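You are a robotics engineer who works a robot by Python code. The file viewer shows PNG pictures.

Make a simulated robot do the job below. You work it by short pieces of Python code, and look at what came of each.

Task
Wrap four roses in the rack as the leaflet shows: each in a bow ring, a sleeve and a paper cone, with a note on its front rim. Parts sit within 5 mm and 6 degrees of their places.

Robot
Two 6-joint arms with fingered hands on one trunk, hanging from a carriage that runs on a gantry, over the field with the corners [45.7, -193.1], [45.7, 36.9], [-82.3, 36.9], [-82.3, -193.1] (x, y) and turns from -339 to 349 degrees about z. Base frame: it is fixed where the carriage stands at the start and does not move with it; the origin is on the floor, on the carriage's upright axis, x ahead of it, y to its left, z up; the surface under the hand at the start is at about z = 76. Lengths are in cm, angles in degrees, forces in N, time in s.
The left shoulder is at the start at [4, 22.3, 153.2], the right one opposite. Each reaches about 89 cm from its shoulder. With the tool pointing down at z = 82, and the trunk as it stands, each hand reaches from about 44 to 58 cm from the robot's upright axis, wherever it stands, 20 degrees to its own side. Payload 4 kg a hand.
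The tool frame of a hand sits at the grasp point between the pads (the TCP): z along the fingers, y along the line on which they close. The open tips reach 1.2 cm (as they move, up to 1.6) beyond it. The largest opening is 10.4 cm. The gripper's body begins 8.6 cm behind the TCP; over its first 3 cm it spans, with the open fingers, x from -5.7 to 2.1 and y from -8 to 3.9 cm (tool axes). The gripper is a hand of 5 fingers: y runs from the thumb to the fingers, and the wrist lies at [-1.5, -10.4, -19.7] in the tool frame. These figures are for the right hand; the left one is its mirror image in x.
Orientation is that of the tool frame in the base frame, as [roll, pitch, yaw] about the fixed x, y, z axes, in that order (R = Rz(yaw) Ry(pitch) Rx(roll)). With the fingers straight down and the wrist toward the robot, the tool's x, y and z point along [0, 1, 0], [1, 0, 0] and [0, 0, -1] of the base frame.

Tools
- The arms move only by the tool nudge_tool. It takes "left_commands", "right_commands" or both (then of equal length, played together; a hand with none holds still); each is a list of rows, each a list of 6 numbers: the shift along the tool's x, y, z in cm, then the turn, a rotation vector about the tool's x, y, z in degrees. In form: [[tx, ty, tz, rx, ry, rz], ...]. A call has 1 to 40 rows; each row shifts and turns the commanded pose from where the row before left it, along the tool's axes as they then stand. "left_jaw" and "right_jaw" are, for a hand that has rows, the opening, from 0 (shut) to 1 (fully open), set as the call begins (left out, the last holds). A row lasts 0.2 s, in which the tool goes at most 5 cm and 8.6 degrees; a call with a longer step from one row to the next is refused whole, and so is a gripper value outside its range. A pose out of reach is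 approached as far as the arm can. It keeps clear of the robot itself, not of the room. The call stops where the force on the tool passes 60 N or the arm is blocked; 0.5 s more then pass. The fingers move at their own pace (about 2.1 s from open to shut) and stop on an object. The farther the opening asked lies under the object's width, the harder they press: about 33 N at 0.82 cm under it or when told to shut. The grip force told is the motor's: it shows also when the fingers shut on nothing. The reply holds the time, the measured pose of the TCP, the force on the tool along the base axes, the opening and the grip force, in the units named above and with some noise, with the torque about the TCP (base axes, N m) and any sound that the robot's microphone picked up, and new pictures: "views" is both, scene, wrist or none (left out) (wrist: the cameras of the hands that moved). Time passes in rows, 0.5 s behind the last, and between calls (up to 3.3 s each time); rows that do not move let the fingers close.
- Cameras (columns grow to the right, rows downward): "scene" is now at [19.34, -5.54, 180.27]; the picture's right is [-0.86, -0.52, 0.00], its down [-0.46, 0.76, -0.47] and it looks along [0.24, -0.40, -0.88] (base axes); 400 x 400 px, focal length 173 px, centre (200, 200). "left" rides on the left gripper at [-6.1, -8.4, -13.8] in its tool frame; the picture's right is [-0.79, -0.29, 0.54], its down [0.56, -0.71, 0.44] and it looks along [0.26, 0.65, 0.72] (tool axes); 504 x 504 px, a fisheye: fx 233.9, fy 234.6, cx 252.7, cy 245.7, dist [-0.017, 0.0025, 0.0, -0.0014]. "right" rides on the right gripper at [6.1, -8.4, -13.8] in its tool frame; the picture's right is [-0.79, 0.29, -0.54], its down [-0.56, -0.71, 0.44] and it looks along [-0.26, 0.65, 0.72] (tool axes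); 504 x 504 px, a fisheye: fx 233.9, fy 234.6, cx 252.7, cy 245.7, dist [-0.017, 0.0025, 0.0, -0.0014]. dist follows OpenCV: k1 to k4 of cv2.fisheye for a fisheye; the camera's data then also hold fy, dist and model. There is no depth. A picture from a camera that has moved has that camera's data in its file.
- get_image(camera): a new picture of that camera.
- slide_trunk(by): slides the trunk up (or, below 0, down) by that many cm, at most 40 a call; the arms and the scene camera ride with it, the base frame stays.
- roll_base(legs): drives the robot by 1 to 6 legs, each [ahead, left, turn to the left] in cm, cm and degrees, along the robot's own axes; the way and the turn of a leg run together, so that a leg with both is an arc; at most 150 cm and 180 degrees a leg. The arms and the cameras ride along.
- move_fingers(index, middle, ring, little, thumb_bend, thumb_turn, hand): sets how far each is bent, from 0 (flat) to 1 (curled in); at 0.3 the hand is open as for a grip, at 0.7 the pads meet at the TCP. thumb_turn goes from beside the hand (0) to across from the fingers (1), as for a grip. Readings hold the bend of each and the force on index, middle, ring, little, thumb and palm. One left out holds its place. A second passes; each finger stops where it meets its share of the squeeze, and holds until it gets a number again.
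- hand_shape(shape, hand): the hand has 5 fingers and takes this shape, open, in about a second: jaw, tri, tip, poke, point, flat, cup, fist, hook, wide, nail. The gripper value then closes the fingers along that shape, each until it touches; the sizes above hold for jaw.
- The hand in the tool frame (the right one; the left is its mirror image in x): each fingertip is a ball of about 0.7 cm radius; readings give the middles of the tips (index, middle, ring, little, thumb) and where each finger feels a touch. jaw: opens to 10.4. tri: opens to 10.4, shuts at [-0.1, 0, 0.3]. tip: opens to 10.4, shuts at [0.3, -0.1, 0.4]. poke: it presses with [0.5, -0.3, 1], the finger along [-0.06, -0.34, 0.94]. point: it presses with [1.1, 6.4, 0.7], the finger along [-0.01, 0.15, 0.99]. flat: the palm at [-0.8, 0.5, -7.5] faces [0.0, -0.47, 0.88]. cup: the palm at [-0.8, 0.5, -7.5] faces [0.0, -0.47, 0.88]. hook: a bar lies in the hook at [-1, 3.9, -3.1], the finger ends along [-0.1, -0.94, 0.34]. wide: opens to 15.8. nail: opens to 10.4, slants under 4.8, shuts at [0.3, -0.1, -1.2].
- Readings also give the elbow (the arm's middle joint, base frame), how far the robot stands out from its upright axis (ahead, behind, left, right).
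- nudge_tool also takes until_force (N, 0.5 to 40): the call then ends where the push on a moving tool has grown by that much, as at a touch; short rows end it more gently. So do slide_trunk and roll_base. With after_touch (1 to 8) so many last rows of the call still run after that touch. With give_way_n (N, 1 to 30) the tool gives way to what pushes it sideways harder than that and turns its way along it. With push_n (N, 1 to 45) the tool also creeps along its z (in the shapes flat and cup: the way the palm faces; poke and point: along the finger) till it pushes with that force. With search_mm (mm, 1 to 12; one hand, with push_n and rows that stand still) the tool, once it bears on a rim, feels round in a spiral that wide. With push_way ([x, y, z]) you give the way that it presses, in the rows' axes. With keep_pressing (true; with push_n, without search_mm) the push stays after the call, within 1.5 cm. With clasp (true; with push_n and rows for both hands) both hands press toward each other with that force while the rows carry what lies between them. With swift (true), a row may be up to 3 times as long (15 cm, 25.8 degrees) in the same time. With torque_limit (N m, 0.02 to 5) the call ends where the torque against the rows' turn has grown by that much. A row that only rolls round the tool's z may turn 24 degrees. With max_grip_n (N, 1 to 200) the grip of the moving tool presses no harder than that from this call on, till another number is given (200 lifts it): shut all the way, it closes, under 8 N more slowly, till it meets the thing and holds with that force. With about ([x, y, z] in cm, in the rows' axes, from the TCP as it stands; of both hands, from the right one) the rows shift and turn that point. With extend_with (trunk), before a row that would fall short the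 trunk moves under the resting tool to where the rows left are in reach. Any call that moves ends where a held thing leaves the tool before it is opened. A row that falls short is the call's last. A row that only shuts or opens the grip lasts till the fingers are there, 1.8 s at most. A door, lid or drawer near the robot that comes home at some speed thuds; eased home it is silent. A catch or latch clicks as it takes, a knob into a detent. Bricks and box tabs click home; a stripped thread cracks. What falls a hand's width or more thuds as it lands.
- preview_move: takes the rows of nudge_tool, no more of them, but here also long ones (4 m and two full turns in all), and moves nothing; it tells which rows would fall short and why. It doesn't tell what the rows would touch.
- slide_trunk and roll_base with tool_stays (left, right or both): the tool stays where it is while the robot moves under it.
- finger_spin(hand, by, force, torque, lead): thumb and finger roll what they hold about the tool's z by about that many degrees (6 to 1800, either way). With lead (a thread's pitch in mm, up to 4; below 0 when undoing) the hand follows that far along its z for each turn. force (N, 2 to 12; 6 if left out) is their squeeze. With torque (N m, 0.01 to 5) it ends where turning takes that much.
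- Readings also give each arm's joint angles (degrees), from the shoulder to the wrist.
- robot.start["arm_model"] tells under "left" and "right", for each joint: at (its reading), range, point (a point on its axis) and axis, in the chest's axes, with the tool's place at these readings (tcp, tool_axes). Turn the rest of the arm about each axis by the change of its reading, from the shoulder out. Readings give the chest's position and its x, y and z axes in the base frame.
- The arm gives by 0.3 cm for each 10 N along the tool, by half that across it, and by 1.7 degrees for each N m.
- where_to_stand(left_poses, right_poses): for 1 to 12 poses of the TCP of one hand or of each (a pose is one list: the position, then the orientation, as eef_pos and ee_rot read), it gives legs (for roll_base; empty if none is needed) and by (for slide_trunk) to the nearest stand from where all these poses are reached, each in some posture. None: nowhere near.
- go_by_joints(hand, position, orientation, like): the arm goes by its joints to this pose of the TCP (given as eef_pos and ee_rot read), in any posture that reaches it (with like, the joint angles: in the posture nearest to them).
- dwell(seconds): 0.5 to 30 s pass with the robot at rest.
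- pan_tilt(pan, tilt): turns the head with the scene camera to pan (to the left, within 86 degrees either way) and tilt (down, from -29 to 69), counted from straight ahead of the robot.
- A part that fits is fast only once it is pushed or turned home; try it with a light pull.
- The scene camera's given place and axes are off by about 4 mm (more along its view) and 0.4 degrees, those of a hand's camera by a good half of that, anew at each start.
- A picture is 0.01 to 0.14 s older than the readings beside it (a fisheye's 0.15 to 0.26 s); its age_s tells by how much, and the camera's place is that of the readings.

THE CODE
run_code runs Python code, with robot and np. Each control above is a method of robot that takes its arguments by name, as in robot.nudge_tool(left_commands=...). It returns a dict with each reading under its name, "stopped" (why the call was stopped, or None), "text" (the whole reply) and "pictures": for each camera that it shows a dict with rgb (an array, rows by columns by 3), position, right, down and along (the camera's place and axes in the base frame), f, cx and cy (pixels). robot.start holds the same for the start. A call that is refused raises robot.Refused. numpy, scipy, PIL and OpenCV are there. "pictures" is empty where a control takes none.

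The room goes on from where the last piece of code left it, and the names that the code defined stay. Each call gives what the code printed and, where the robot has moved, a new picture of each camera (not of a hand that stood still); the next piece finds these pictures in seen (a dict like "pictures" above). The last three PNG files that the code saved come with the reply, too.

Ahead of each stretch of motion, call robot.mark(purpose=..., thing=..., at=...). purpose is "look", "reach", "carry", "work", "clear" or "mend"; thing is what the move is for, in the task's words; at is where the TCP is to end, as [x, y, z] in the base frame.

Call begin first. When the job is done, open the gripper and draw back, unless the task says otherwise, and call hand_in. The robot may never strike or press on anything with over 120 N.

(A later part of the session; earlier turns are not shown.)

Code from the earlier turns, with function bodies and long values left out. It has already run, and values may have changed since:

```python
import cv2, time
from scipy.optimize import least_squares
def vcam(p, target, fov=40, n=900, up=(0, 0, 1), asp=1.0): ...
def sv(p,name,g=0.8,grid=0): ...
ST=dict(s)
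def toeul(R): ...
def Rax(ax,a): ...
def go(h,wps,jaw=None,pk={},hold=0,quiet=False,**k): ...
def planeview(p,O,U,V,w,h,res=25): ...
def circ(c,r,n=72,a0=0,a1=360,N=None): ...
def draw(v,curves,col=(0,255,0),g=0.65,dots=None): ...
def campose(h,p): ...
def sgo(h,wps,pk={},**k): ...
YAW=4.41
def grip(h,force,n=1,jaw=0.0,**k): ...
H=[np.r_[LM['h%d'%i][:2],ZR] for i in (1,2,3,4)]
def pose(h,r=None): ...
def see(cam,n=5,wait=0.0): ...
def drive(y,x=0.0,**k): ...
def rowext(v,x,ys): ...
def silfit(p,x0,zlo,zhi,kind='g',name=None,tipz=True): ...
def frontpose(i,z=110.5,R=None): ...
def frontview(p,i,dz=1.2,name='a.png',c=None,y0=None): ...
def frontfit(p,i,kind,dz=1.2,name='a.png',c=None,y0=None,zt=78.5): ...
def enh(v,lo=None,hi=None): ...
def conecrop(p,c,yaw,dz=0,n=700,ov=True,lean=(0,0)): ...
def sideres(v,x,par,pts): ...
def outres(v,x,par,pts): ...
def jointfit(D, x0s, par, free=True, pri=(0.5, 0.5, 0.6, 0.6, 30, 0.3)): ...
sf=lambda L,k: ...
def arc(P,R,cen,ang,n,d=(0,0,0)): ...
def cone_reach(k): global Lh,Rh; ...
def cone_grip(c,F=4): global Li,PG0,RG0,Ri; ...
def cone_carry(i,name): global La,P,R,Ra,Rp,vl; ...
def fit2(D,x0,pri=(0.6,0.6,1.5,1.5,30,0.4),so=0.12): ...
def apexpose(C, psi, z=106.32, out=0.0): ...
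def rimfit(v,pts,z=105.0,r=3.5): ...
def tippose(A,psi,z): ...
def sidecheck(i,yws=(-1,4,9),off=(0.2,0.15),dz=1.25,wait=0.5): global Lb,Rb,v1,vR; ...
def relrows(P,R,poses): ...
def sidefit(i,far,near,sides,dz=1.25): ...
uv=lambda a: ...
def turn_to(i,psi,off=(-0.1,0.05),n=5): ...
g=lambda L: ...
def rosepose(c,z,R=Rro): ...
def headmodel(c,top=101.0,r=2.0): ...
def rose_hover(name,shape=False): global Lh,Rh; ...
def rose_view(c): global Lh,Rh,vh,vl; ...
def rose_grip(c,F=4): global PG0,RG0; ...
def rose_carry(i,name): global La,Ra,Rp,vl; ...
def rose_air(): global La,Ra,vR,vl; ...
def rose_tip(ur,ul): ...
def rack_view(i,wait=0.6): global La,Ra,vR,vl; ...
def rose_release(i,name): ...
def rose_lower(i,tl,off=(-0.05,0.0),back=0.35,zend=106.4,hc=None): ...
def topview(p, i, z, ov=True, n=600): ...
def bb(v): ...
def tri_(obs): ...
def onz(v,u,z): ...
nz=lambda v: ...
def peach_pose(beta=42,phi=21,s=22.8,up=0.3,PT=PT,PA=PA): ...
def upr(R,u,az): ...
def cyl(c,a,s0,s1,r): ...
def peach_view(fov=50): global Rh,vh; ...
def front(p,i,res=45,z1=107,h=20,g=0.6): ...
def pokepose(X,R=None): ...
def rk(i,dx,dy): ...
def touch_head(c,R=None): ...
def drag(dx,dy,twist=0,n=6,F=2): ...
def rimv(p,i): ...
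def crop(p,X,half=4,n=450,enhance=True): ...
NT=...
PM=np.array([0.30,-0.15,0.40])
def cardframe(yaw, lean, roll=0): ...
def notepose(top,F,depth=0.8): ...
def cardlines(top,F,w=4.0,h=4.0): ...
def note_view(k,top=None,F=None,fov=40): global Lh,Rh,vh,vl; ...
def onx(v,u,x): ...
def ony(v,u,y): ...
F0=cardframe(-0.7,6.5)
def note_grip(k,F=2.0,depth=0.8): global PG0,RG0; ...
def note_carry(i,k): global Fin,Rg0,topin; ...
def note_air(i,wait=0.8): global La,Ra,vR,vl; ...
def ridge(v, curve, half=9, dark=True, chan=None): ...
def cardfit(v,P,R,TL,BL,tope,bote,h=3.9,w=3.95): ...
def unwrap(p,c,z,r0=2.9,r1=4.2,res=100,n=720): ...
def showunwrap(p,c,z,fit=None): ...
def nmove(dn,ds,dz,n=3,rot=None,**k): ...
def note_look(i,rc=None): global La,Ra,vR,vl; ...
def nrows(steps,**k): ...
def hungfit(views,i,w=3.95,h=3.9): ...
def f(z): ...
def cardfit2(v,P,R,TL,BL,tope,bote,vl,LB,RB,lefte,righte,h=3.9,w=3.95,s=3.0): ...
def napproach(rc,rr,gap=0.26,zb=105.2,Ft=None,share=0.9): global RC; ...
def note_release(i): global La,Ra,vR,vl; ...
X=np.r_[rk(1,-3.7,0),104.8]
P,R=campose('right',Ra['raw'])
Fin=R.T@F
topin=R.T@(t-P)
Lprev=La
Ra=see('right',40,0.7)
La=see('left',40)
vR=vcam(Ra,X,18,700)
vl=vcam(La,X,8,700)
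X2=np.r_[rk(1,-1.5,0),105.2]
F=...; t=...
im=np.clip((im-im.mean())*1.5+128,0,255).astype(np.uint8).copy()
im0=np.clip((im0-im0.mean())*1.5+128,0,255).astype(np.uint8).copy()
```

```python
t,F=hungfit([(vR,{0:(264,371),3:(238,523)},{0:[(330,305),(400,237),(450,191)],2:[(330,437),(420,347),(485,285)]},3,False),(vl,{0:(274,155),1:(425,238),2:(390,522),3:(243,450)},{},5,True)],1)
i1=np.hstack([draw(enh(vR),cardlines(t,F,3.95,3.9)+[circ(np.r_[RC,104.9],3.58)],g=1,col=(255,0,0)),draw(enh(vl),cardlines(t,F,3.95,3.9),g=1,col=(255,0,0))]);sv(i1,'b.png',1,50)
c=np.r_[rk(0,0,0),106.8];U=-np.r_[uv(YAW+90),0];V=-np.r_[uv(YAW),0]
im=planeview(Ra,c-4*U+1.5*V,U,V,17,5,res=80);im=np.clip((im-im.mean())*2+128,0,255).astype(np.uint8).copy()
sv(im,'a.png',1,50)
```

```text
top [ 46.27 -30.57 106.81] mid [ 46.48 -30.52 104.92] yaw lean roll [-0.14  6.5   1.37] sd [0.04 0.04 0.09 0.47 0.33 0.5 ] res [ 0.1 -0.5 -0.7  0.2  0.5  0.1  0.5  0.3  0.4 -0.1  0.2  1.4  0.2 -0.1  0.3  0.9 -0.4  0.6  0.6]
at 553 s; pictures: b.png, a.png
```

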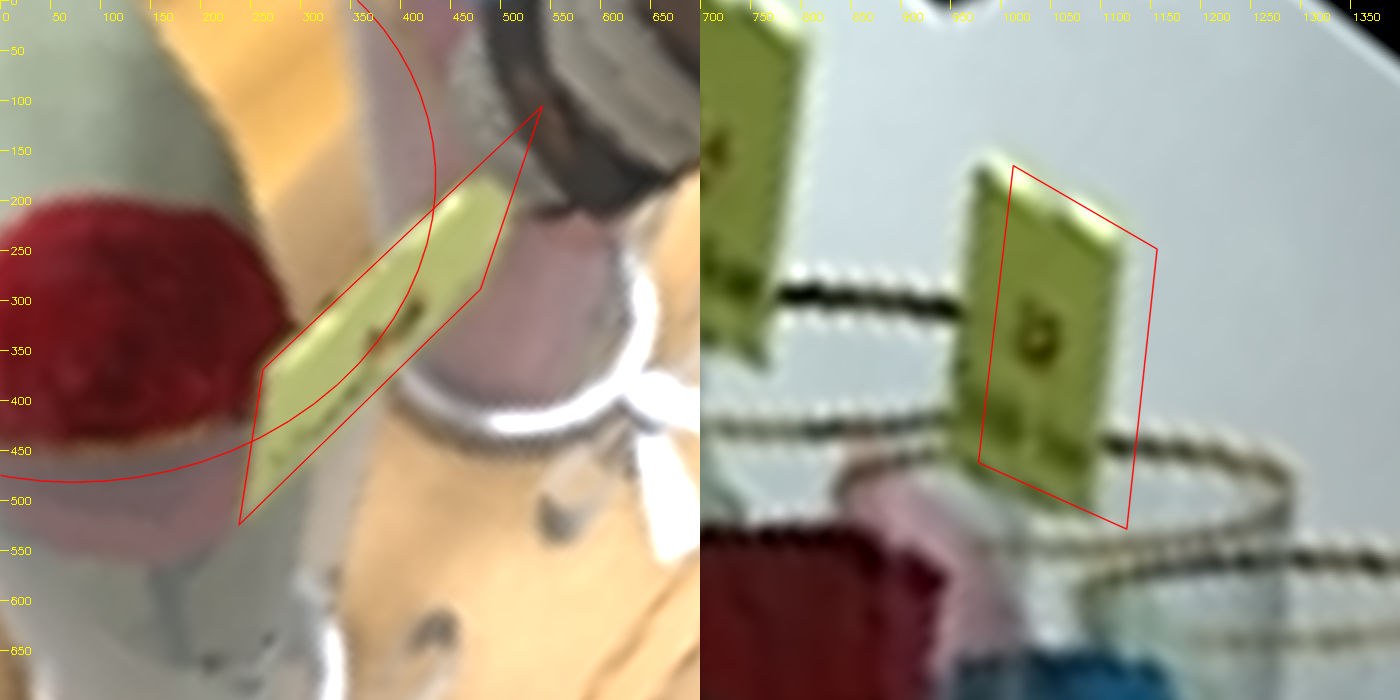

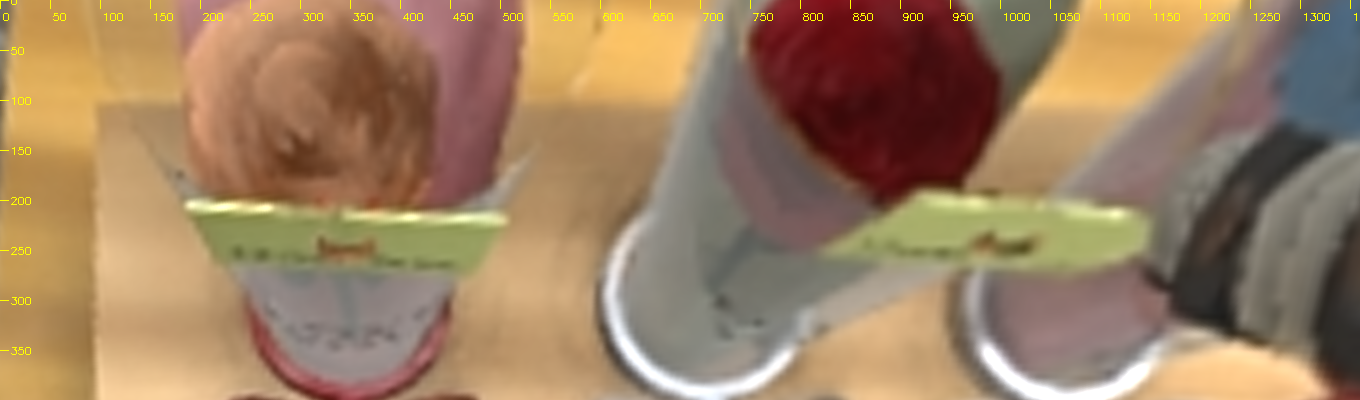

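```python
P,R=pose('right')
Plast=np.array([46.30,-30.70,106.52]);W=Plast+R@PM
Rn2=Rax('z',4.0)@R;Pn2=W-Rn2@PM+[-0.03,0,0]
print(W,Pn2,toeul(Rn2))
robot.mark(purpose='mend',thing='note',at=[round(float(a),1) for a in Pn2+[0,0.2,0]])
r=go('right',[(Pn2,Rn2)],pk=dict(v=1.2))
r=grip('right',2.0,n=4);print(r['right_fingertips'])
def held_look(i):
    global Ra,La,vR,vl
    Ra=see('right',40,0.7);La=see('left',40);X=np.r_[rk(i,-3.7,0),104.8]
    vR=vcam(Ra,X,18,700);vl=vcam(La,X,8,700)
    sv(np.hstack([draw(enh(vR),[],g=1),draw(enh(vl),[],g=1)]),'b.png',1,50)
    ims=[]
    for j in (i-1,i):
        im=topview(Ra,j,104.9,ov=False,n=700);im=np.clip((im-im.mean())*1.5+128,0,255).astype(np.uint8).copy();cv2.circle(im,(350,350),int(3.58*70),(0,255,0),1);ims.append(im)
    sv(np.hstack(ims),'a.png',1,50)
held_look(1)
```

```text
[ 46.34 -30.37 106.12] [ 46.29 -30.7  106.52] [173.51  -2.92  69.34]
t 554.1 stopped None base [-1.34, -0.15, 0.5] chest [-1.24, -0.17, 143.13]
  right [46.28, -30.49, 106.48] [173.8, -2.5, 69.2] F [-0.2, -0.6, -0.1] T [0.0, 0.02, -0.04] w 1.45 g 0.1 ff [0.0, 0.0, 0.0, 0.0, 0.0, 0.0] q [2.2, -0.2, 0.0, 122.1, -12.7, -82.6, 18.8]
  off [-0.04  0.1   0.01] [-0.23  0.39 -0.14]
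t 555.4 stopped None base [-1.34, -0.15, 0.5] chest [-1.24, -0.17, 143.13]
  right [46.27, -30.47, 106.48] [173.9, -2.6, 69.2] F [0.1, -0.1, 0.7] T [0.0, -0.05, 0.0] w 0.0 g 2.2 ff [2.2, 0.0, 0.1, 0.0, 2.2, 0.0] q [2.2, -0.2, 0.0, 122.1, -12.7, -82.6, 18.8]
   left_mean force [0.14, 0.07, -0.09]
   right_mean force [-0.05, 0.07, 0.17]
   right_touch [[0.34, 0.1, 0.46], None, None, None, [0.28, -0.03, 0.42]]
[[0.62, 0.63, 0.42], [-0.99, -0.25, -4.99], [-2.6, -0.64, -5.85], [-4.21, -0.84, -6.45], [0.08, -0.63, 0.27]]
at 555 s; pictures: scene, right, b.png, a.png
```

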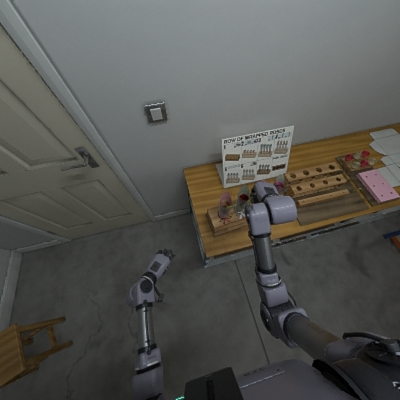

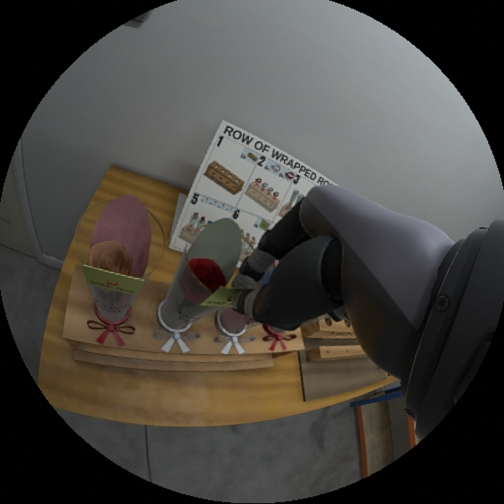

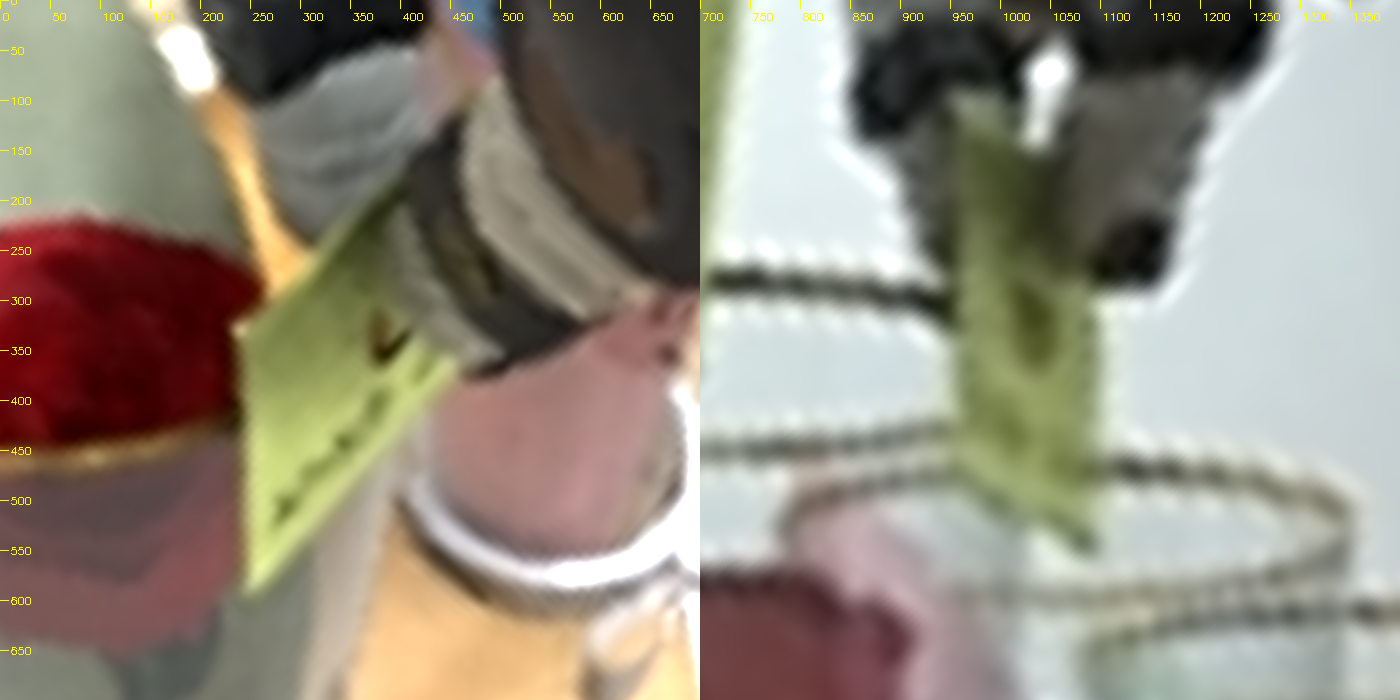

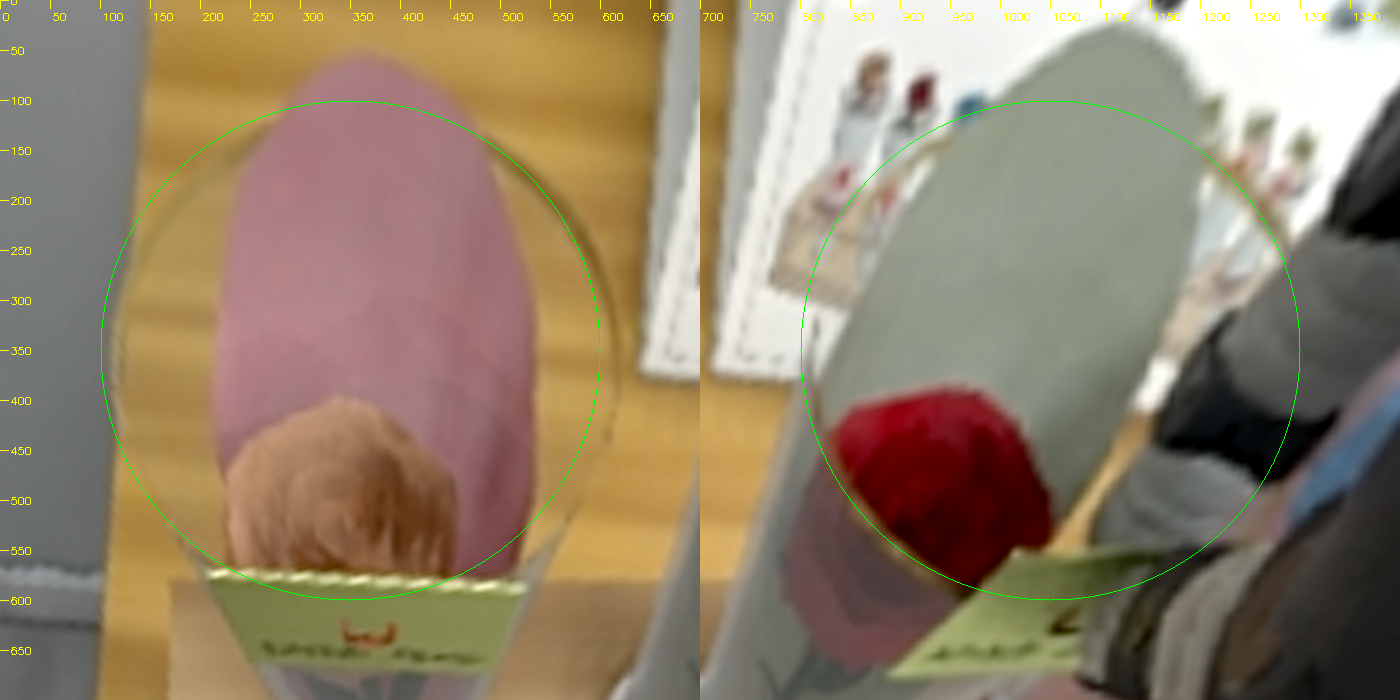

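```python
t,F=hungfit([(vR,{0:(233,325),3:(247,597)},{0:[(330,240),(400,180)],2:[(330,507),(400,428),(460,362)]},3,False),(vl,{2:(398,558),3:(254,475)},{3:[(251,330),(247,170)],1:[(397,310),(399,440)]},6,True)],1)
print(Ra['position'])
sv(np.hstack([draw(enh(vR),cardlines(t,F,3.95,3.9)+[circ(np.r_[RC,104.9],3.58)],g=1,col=(255,0,0)),draw(enh(vl),cardlines(t,F,3.95,3.9),g=1,col=(255,0,0))]),'b.png',1,50)
def tv2xy(i,pts,n=700):
    U=-uv(YAW+90);V=-uv(YAW);return np.array([H[i][:2]+(a/n*10-5)*U+(b/n*10-5)*V for a,b in pts])
def circfit(X,r=None):
    o=least_squares(lambda c:np.linalg.norm(X-c[:2],axis=1)-(c[2] if r is None else r),np.r_[X.mean(0),3.5]);return o.x,np.std(o.fun)
c2=circfit(tv2xy(1,[(116,350),(117,400),(135,470),(170,535),(220,578),(240,143),(190,183),(520,160),(570,215)]));print(c2)
c1=circfit(tv2xy(0,[(115,380),(122,290),(170,195),(240,143),(500,152),(560,212),(605,290),(617,380),(590,480)]));print(c1)
m=t-1.9*F[:,2];d=m[:2]-c2[0][:2];print(d@uv(YAW),d@uv(YAW+90))
```

```text
top [ 46.51 -30.6  106.75] mid [ 46.53 -30.57 104.85] yaw lean roll [6.27 0.69 0.64] sd [0.05 0.05 0.1  0.49 0.32 0.49] res [-0.5  0.7  1.5 -0.1 -0.8 -0.6 -2.5  0.2 -0.9 -1.5  1.   0.3  0.5  0.5  1.4  2.6 -1.6 -1. ]
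[ 38.97 -22.41 119.78]
(array([ 50.02, -30.1 ,   3.66]), np.float64(0.033716635211077574))
(array([ 49.39, -21.07,   3.61]), np.float64(0.03524116499529709))
-3.5171286425598383 -0.20221925241796837
at 555 s; pictures: b.png
```

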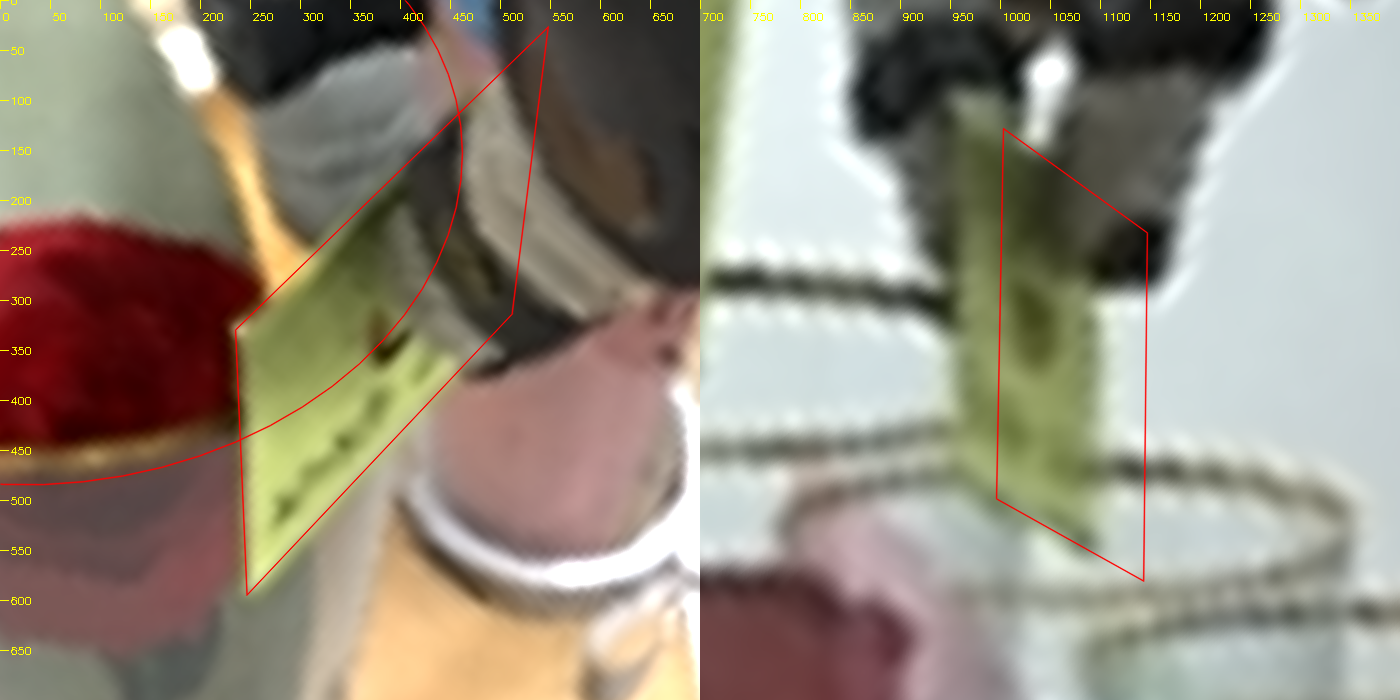

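```python
r=nrows([(-0.06,0.04,0.04),(-0.02,0.08,0),(0,0.08,-0.04)])
note_release(1)
```

```text
t 556.4 stopped None base [-1.34, -0.15, 0.5] chest [-1.24, -0.17, 143.13]
  right [46.23, -30.35, 106.48] [173.9, -2.6, 69.2] F [-0.2, 0.6, 0.4] T [0.02, 0.01, 0.02] w 0.0 g 1.8 ff [2.3, 0.1, 0.0, 0.1, 2.1, 0.0] q [2.1, -0.8, 0.0, 122.3, -13.0, -82.6, 18.6]
   right_touch [[0.33, 0.08, 0.37], None, None, None, [0.26, -0.04, 0.42]]
1.32 [0.1, 0.1, 0.0, 0.0, 0.0, 0.1]
t 559.6 stopped None base [-1.34, -0.15, 0.5] chest [-1.23, -0.17, 143.13]
  right [45.93, -30.49, 110.9] [173.8, -2.7, 69.2] F [0.6, 0.5, -0.3] T [-0.01, 0.01, -0.02] w 1.32 g 0.0 ff [0.1, 0.0, 0.1, 0.0, 0.1, 0.0] q [6.5, -0.8, 0.0, 127.0, -13.0, -91.5, 16.5]
  off [-0.08 -0.02 -0.04] [-0.05 -0.06 -0.03]
at 560 s; pictures: scene, right, b.png, a.png
```

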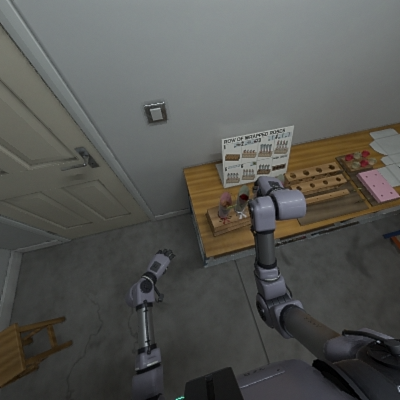

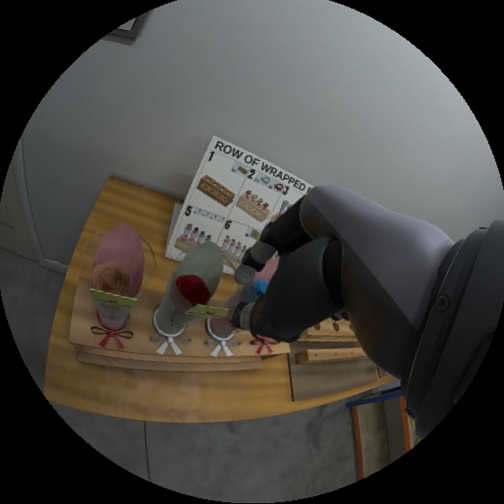

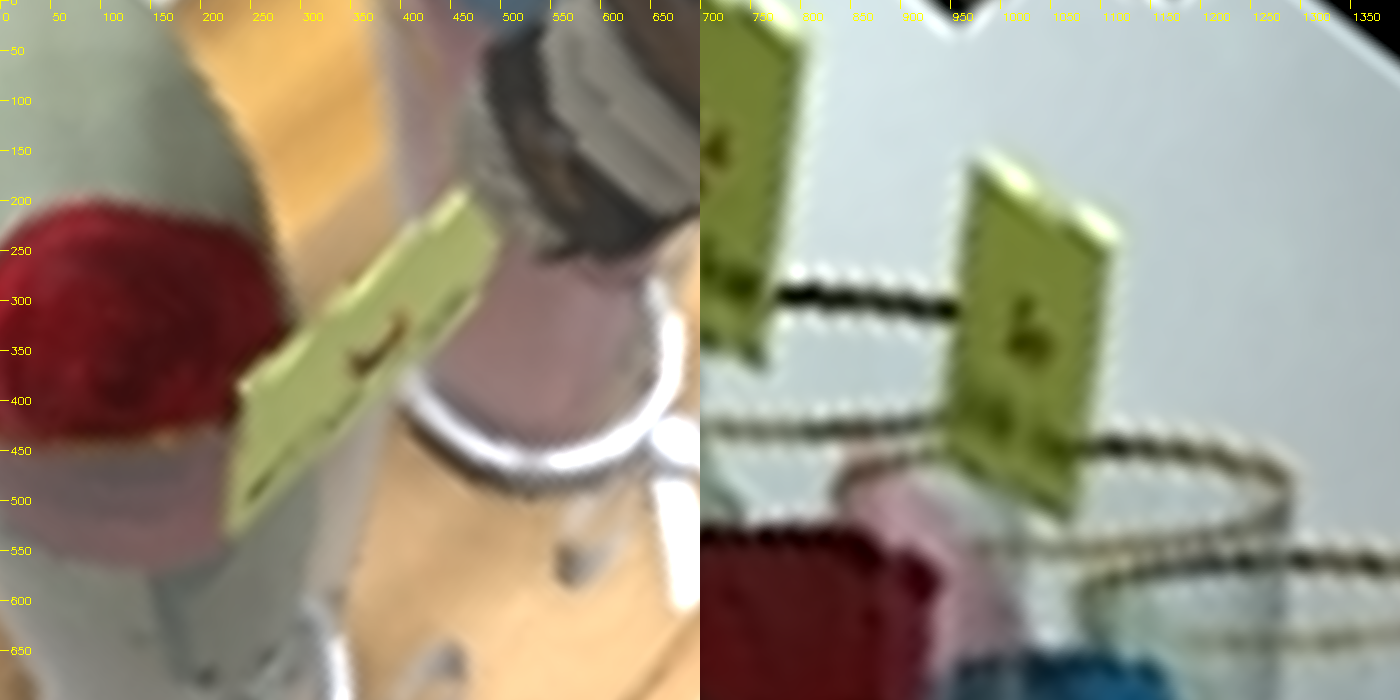

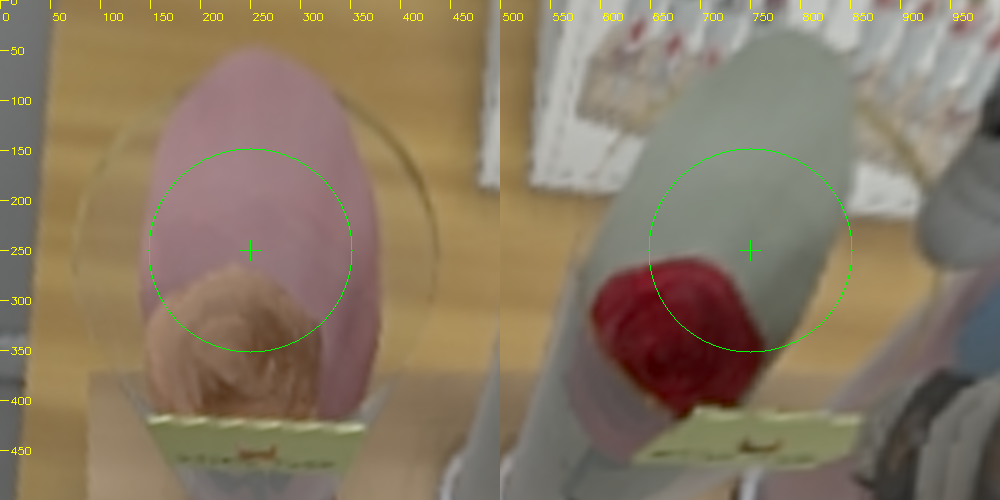

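```python
t,F=hungfit([(vR,{0:(238,384),3:(225,540)},{0:[(320,313),(400,240),(460,191)],2:[(330,438),(400,372),(470,305)]},3,False),(vl,{0:(268,153),1:(420,240),2:(372,527),3:(238,450)},{},5,True)],1)
i1=np.hstack([draw(enh(vR),cardlines(t,F,3.95,3.9)+[circ(np.r_[RC,104.9],3.58)],g=1,col=(255,0,0)),draw(enh(vl),cardlines(t,F,3.95,3.9),g=1,col=(255,0,0))]);sv(i1,'b.png',1,50)
def tops(p,i0,n=2):
    c=np.r_[rk(i0,0,0),106.8];U=-np.r_[uv(YAW+90),0];V=-np.r_[uv(YAW),0]
    im=planeview(p,c-4*U+1.5*V,U,V,9*n-1,5,res=80 if n<3 else 60);return np.clip((im-im.mean())*2+128,0,255).astype(np.uint8).copy()
sv(tops(Ra,0),'a.png',1,50)
```

```text
top [ 46.24 -30.3  106.8 ] mid [ 46.47 -30.27 104.92] yaw lean roll [1.88 7.04 0.79] sd [0.04 0.04 0.09 0.46 0.33 0.5 ] res [ 0.   0.9  0.  -1.5 -0.3  0.   0.4 -0.8  0.1 -0.2 -0.7  1.9  0.7 -1.4 -0.2  1.8 -1.3  0.5  1.1]
at 560 s; pictures: b.png, a.png
```

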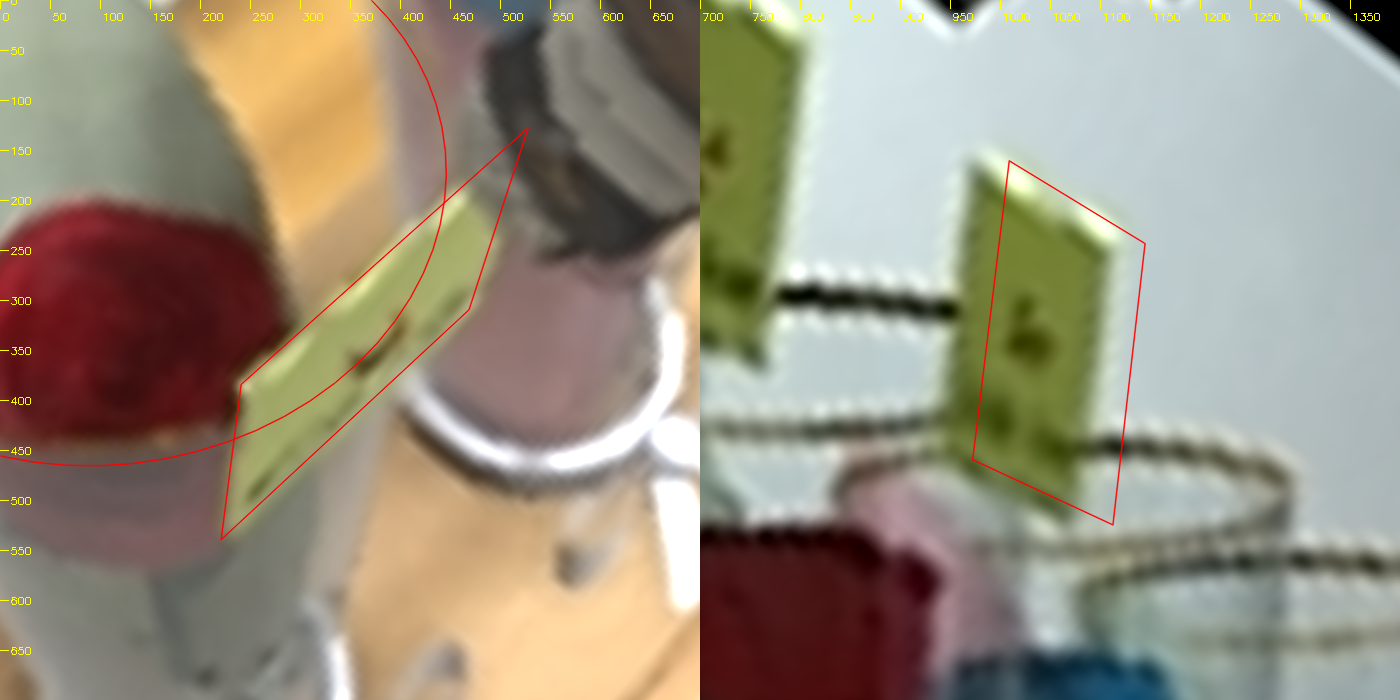

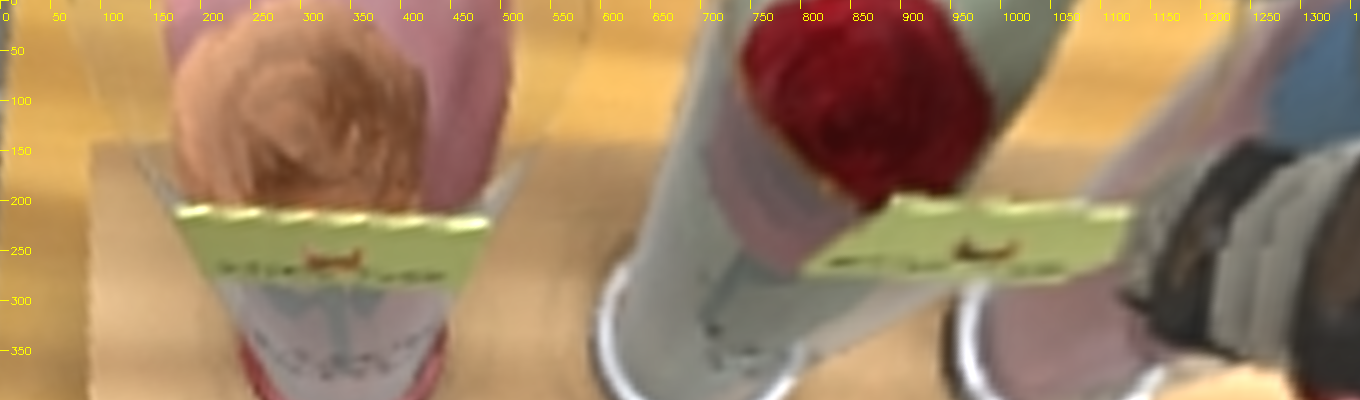

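```python
def note_fetch(k):
    Pn,Rn_=notepose(NT[k],F0)
    robot.mark(purpose='reach',thing='note',at=[round(float(a),1) for a in Pn])
    drive(-74,x=-1.5)
    r=sgo('right',[(Pn+[-0.5,0,9],Rn_,4.0),(Pn+[0,0,3],Rn_)],jaw=0.15,pk=dict(v=3),max_grip_n=200)
    note_view(k)
P,R=pose('right');Pn,Rn_=notepose(NT[2],F0)
print(robot.where_to_stand(right_poses=[list(Pn)+list(toeul(Rn_))]))
note_fetch(2)
```

```text
{'stopped': None, 'text': 'legs: [[22.5, -37.5, 0.0]]\nby: -10.0', 'legs': [[22.5, -37.5, 0.0]], 'by': -10.0, 'pictures': {}}
drive [-1.95, -74.49, 0.1] None 563.7
right 11 rows; err 0.0 qmin [ -6.  -3.   0.  83. -32. -89.  17.] qmax [  5.  -1.   0. 126. -13. -37.  50.] maxstep 6.5 end [ -4.  -2.   0.  83. -32. -37.  50.]
t 566.4 stopped None base [-1.96, -74.53, 0.1] chest [-1.99, -74.31, 143.13]
  right [46.63, -104.66, 85.39] [169.4, -5.8, 60.3] F [-0.2, -0.3, -0.7] T [-0.01, -0.02, -0.02] w 1.32 g 0.1 ff [0.1, 0.0, 0.1, 0.0, 0.0, 0.1] q [-4.3, -2.1, 0.0, 82.8, -32.6, -37.3, 50.0]
  off [ 0.07 -0.11  0.1 ] [-0.11  0.13 -0.12]
[  46.58 -104.68   85.44] [[  48.17 -104.83   85.4 ]
 [  45.18 -103.97   84.83]]
at 566 s; pictures: scene, right, left, a.png
```

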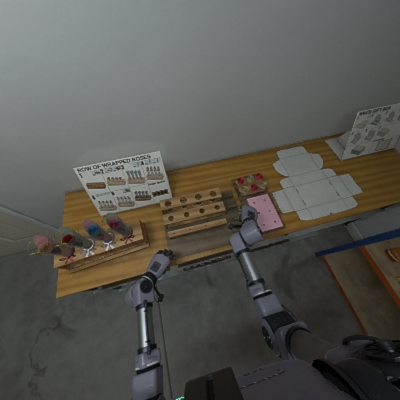

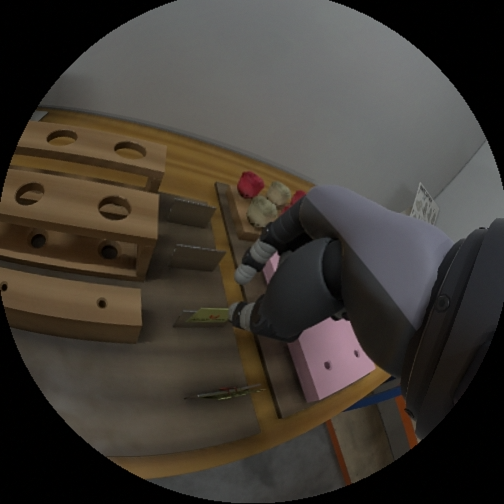

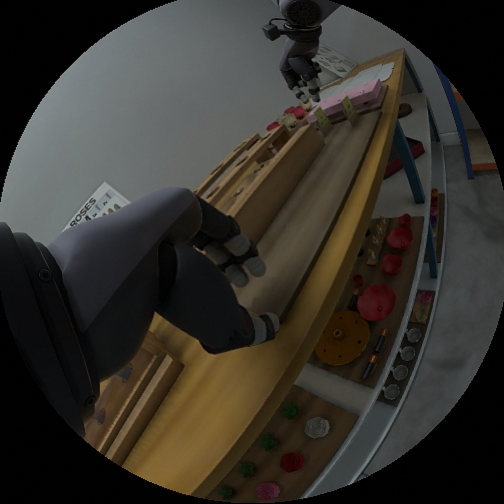

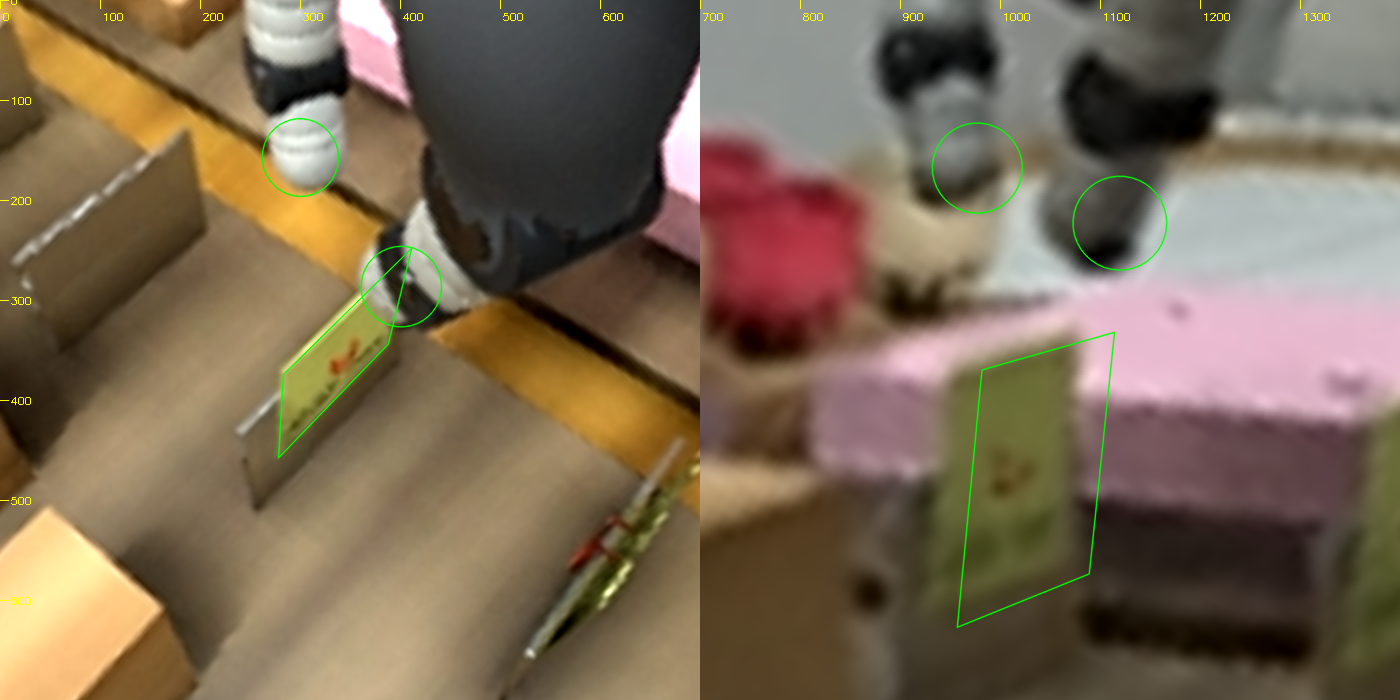

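```python
NT[2]=np.array(NT[2])+[0.06,0.03,0]
F1=cardframe(YAW+3.8,3.5)
note_grip(2)
assert ST['right_finger forces'][4]>1 and ST['right_finger forces'][0]>1
note_carry(2,2)
P,R=campose('right',Ra['raw']);top=P+R@topin;F=R@Fin
vR=vcam(Ra,np.r_[rk(2,-1.2,0.3),105.6],27,1000);sv(draw(enh(vR),[],g=1),'a.png',1,50)
vl=vcam(La,top-[-0.5,0,3.5],9,900);sv(draw(enh(vl),[],g=1),'b.png',1,50)
```

```text
t 567.8 stopped None base [-1.96, -74.53, 0.1] chest [-2.0, -74.31, 143.13]
  right [46.56, -104.43, 82.37] [169.4, -5.8, 60.3] F [0.5, 0.4, -0.1] T [0.01, 0.0, 0.04] w 1.32 g 0.2 ff [0.0, 0.0, 0.1, 0.1, 0.1, 0.1] q [-3.0, -1.6, 0.0, 74.5, -37.8, -31.6, 57.0]
  off [-0.05  0.06  0.04] [-0.12  0.14 -0.06]
t 569.2 stopped None base [-1.96, -74.53, 0.1] chest [-2.0, -74.31, 143.13]
  right [46.56, -104.42, 82.39] [169.4, -5.8, 60.3] F [0.2, 0.2, 0.3] T [-0.02, 0.01, 0.02] w 0.0 g 1.6 ff [2.4, 0.1, 0.0, 0.0, 2.5, 0.0] q [-3.0, -1.6, 0.0, 74.6, -37.8, -31.7, 57.0]
   left_mean force [0.14, 0.15, -0.22]
   right_mean force [0.05, -0.16, 0.01]
   right_touch [[0.25, -0.01, 0.28], None, None, None, [0.37, -0.18, 0.39]]
[[0.61, 0.42, 0.36], [-1.02, -0.3, -5.09], [-2.58, -0.66, -5.77], [-4.17, -0.93, -6.55], [-0.02, -0.74, 0.33]]
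right 10 rows; err 0.0 qmin [ -6.  -3.   0.  85. -32. -87.  18.] qmax [  6.  -1.   0. 125. -12. -39.  48.] maxstep 6.6 end [  6.  -1.   0. 125. -12. -87.  18.]
t 573.2 stopped None base [-1.96, -74.53, 0.1] chest [-1.99, -74.31, 143.13]
  right [46.53, -104.69, 110.37] [171.7, -5.0, 68.8] F [0.5, -0.7, 0.2] T [0.03, -0.02, -0.04] w 0.0 g 2.3 ff [2.4, 0.0, 0.0, 0.1, 2.3, 0.1] q [5.9, -0.4, 0.0, 125.0, -11.7, -86.6, 18.8]
   right_touch [[0.32, 0.02, 0.39], None, None, None, [0.31, -0.18, 0.43]]
  off [ 0.02 -0.11  0.16] [ 0.31 -0.4  -0.16]
drive [-1.99, -9.25, -0.0] None 576.9
[ 46.67 -39.18 110.18] [171.66  -4.91  69.14] [2.3, 0.0, 0.0, 0.1, 2.4, 0.0] [[0.61, 0.42, 0.36], [-0.94, -0.36, -5.05], [-2.58, -0.66, -5.77], [-4.17, -0.93, -6.55], [-0.07, -0.68, 0.36]]
at 577 s; pictures: scene, right, left, a.png, b.png
```

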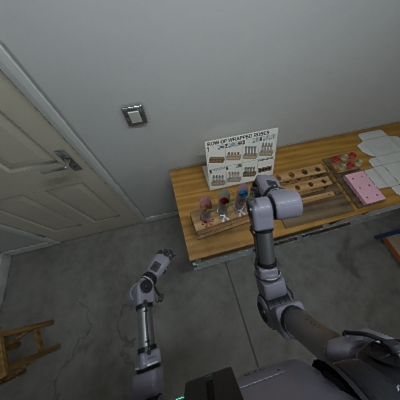

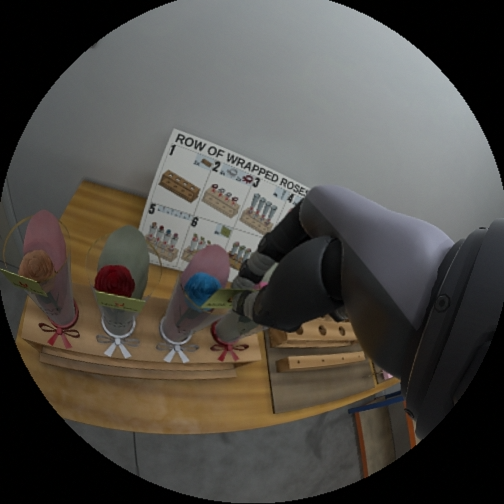

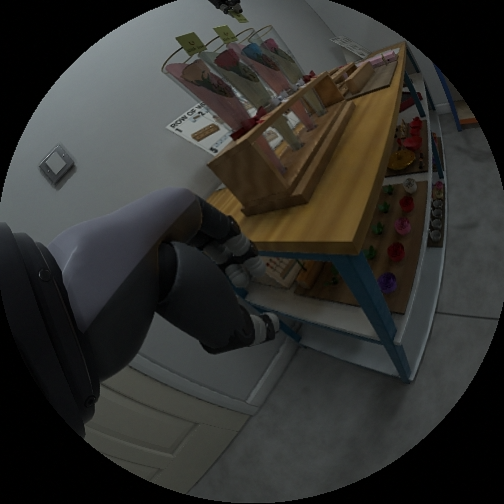

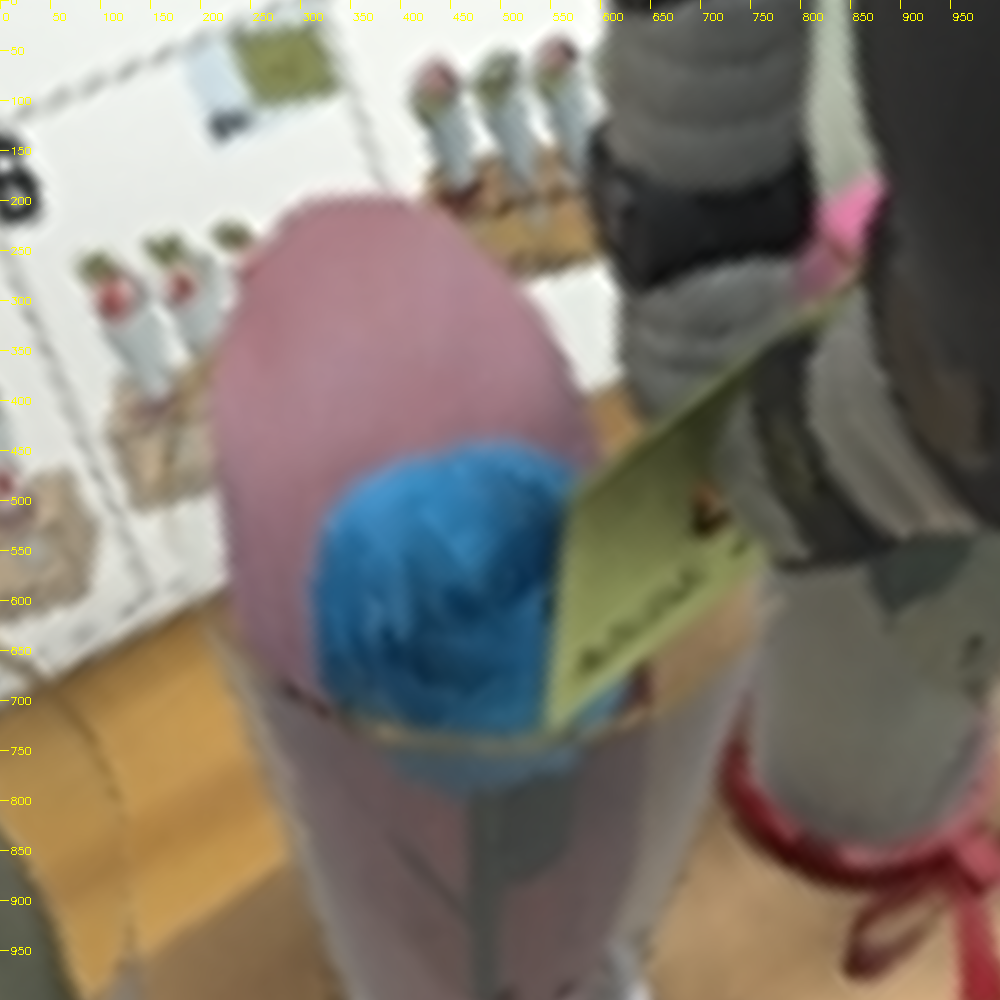

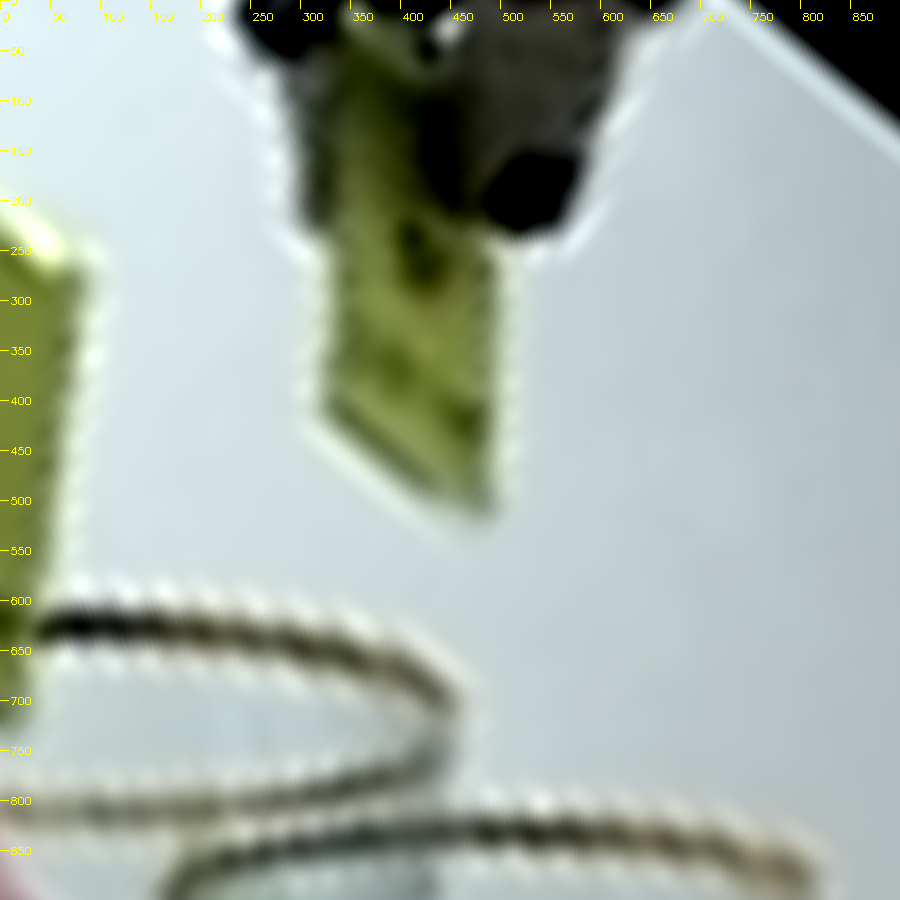

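```python
t,F=cardfit2(vR,P,R,(568,492),(543,738),[(630,446),(700,390),(800,312)],[(620,676),(700,611),(765,558)],vl,(321,411),(488,530),[(331,260),(326,350)],[(497,260),(493,420)])
rp=[(300,702),(350,725),(420,740),(500,746),(570,740),(630,722),(700,690),(170,455),(185,400)]
c,sd=rimfit(vR,rp,z=104.9);print(c,sd,H[2])
sv(draw(enh(vR),cardlines(t,F,3.95,3.9)+[circ(np.r_[c[:2],104.9],c[2])],g=1),'a.png',1,50)
ims=[]
for j in (1,2):
    im=topview(Ra,j,104.9,ov=False,n=700);im=np.clip((im-im.mean())*1.5+128,0,255).astype(np.uint8).copy();cv2.circle(im,(350,350),int(3.58*70),(0,255,0),1);ims.append(im)
sv(np.hstack(ims),'b.png',1,50)
```

```text
card shift [  0.04   0.01   0.07  -0.75   1.43  -0.05 -67.8   -5.82] res [-0.5 -0.3  0.  -0.3 -0.8  0.3  1.3 -0.2 -0.1  0.2  0.7  0.3 -0.4 -0.3 -0.4 -0.6  0.4  0.8 -0.3  0.1  0.   0.5 -0.2  0.5 -0. ] 
top [ 46.7  -38.88 110.61] bottom [ 46.87 -38.87 106.72] yaw,lean,roll [ 8.3   2.53 -0.2 ]
[ 50.63 -39.06   3.61] 0.019090910193049253 [ 50.96 -38.78  87.98]
at 577 s; pictures: a.png, b.png
```

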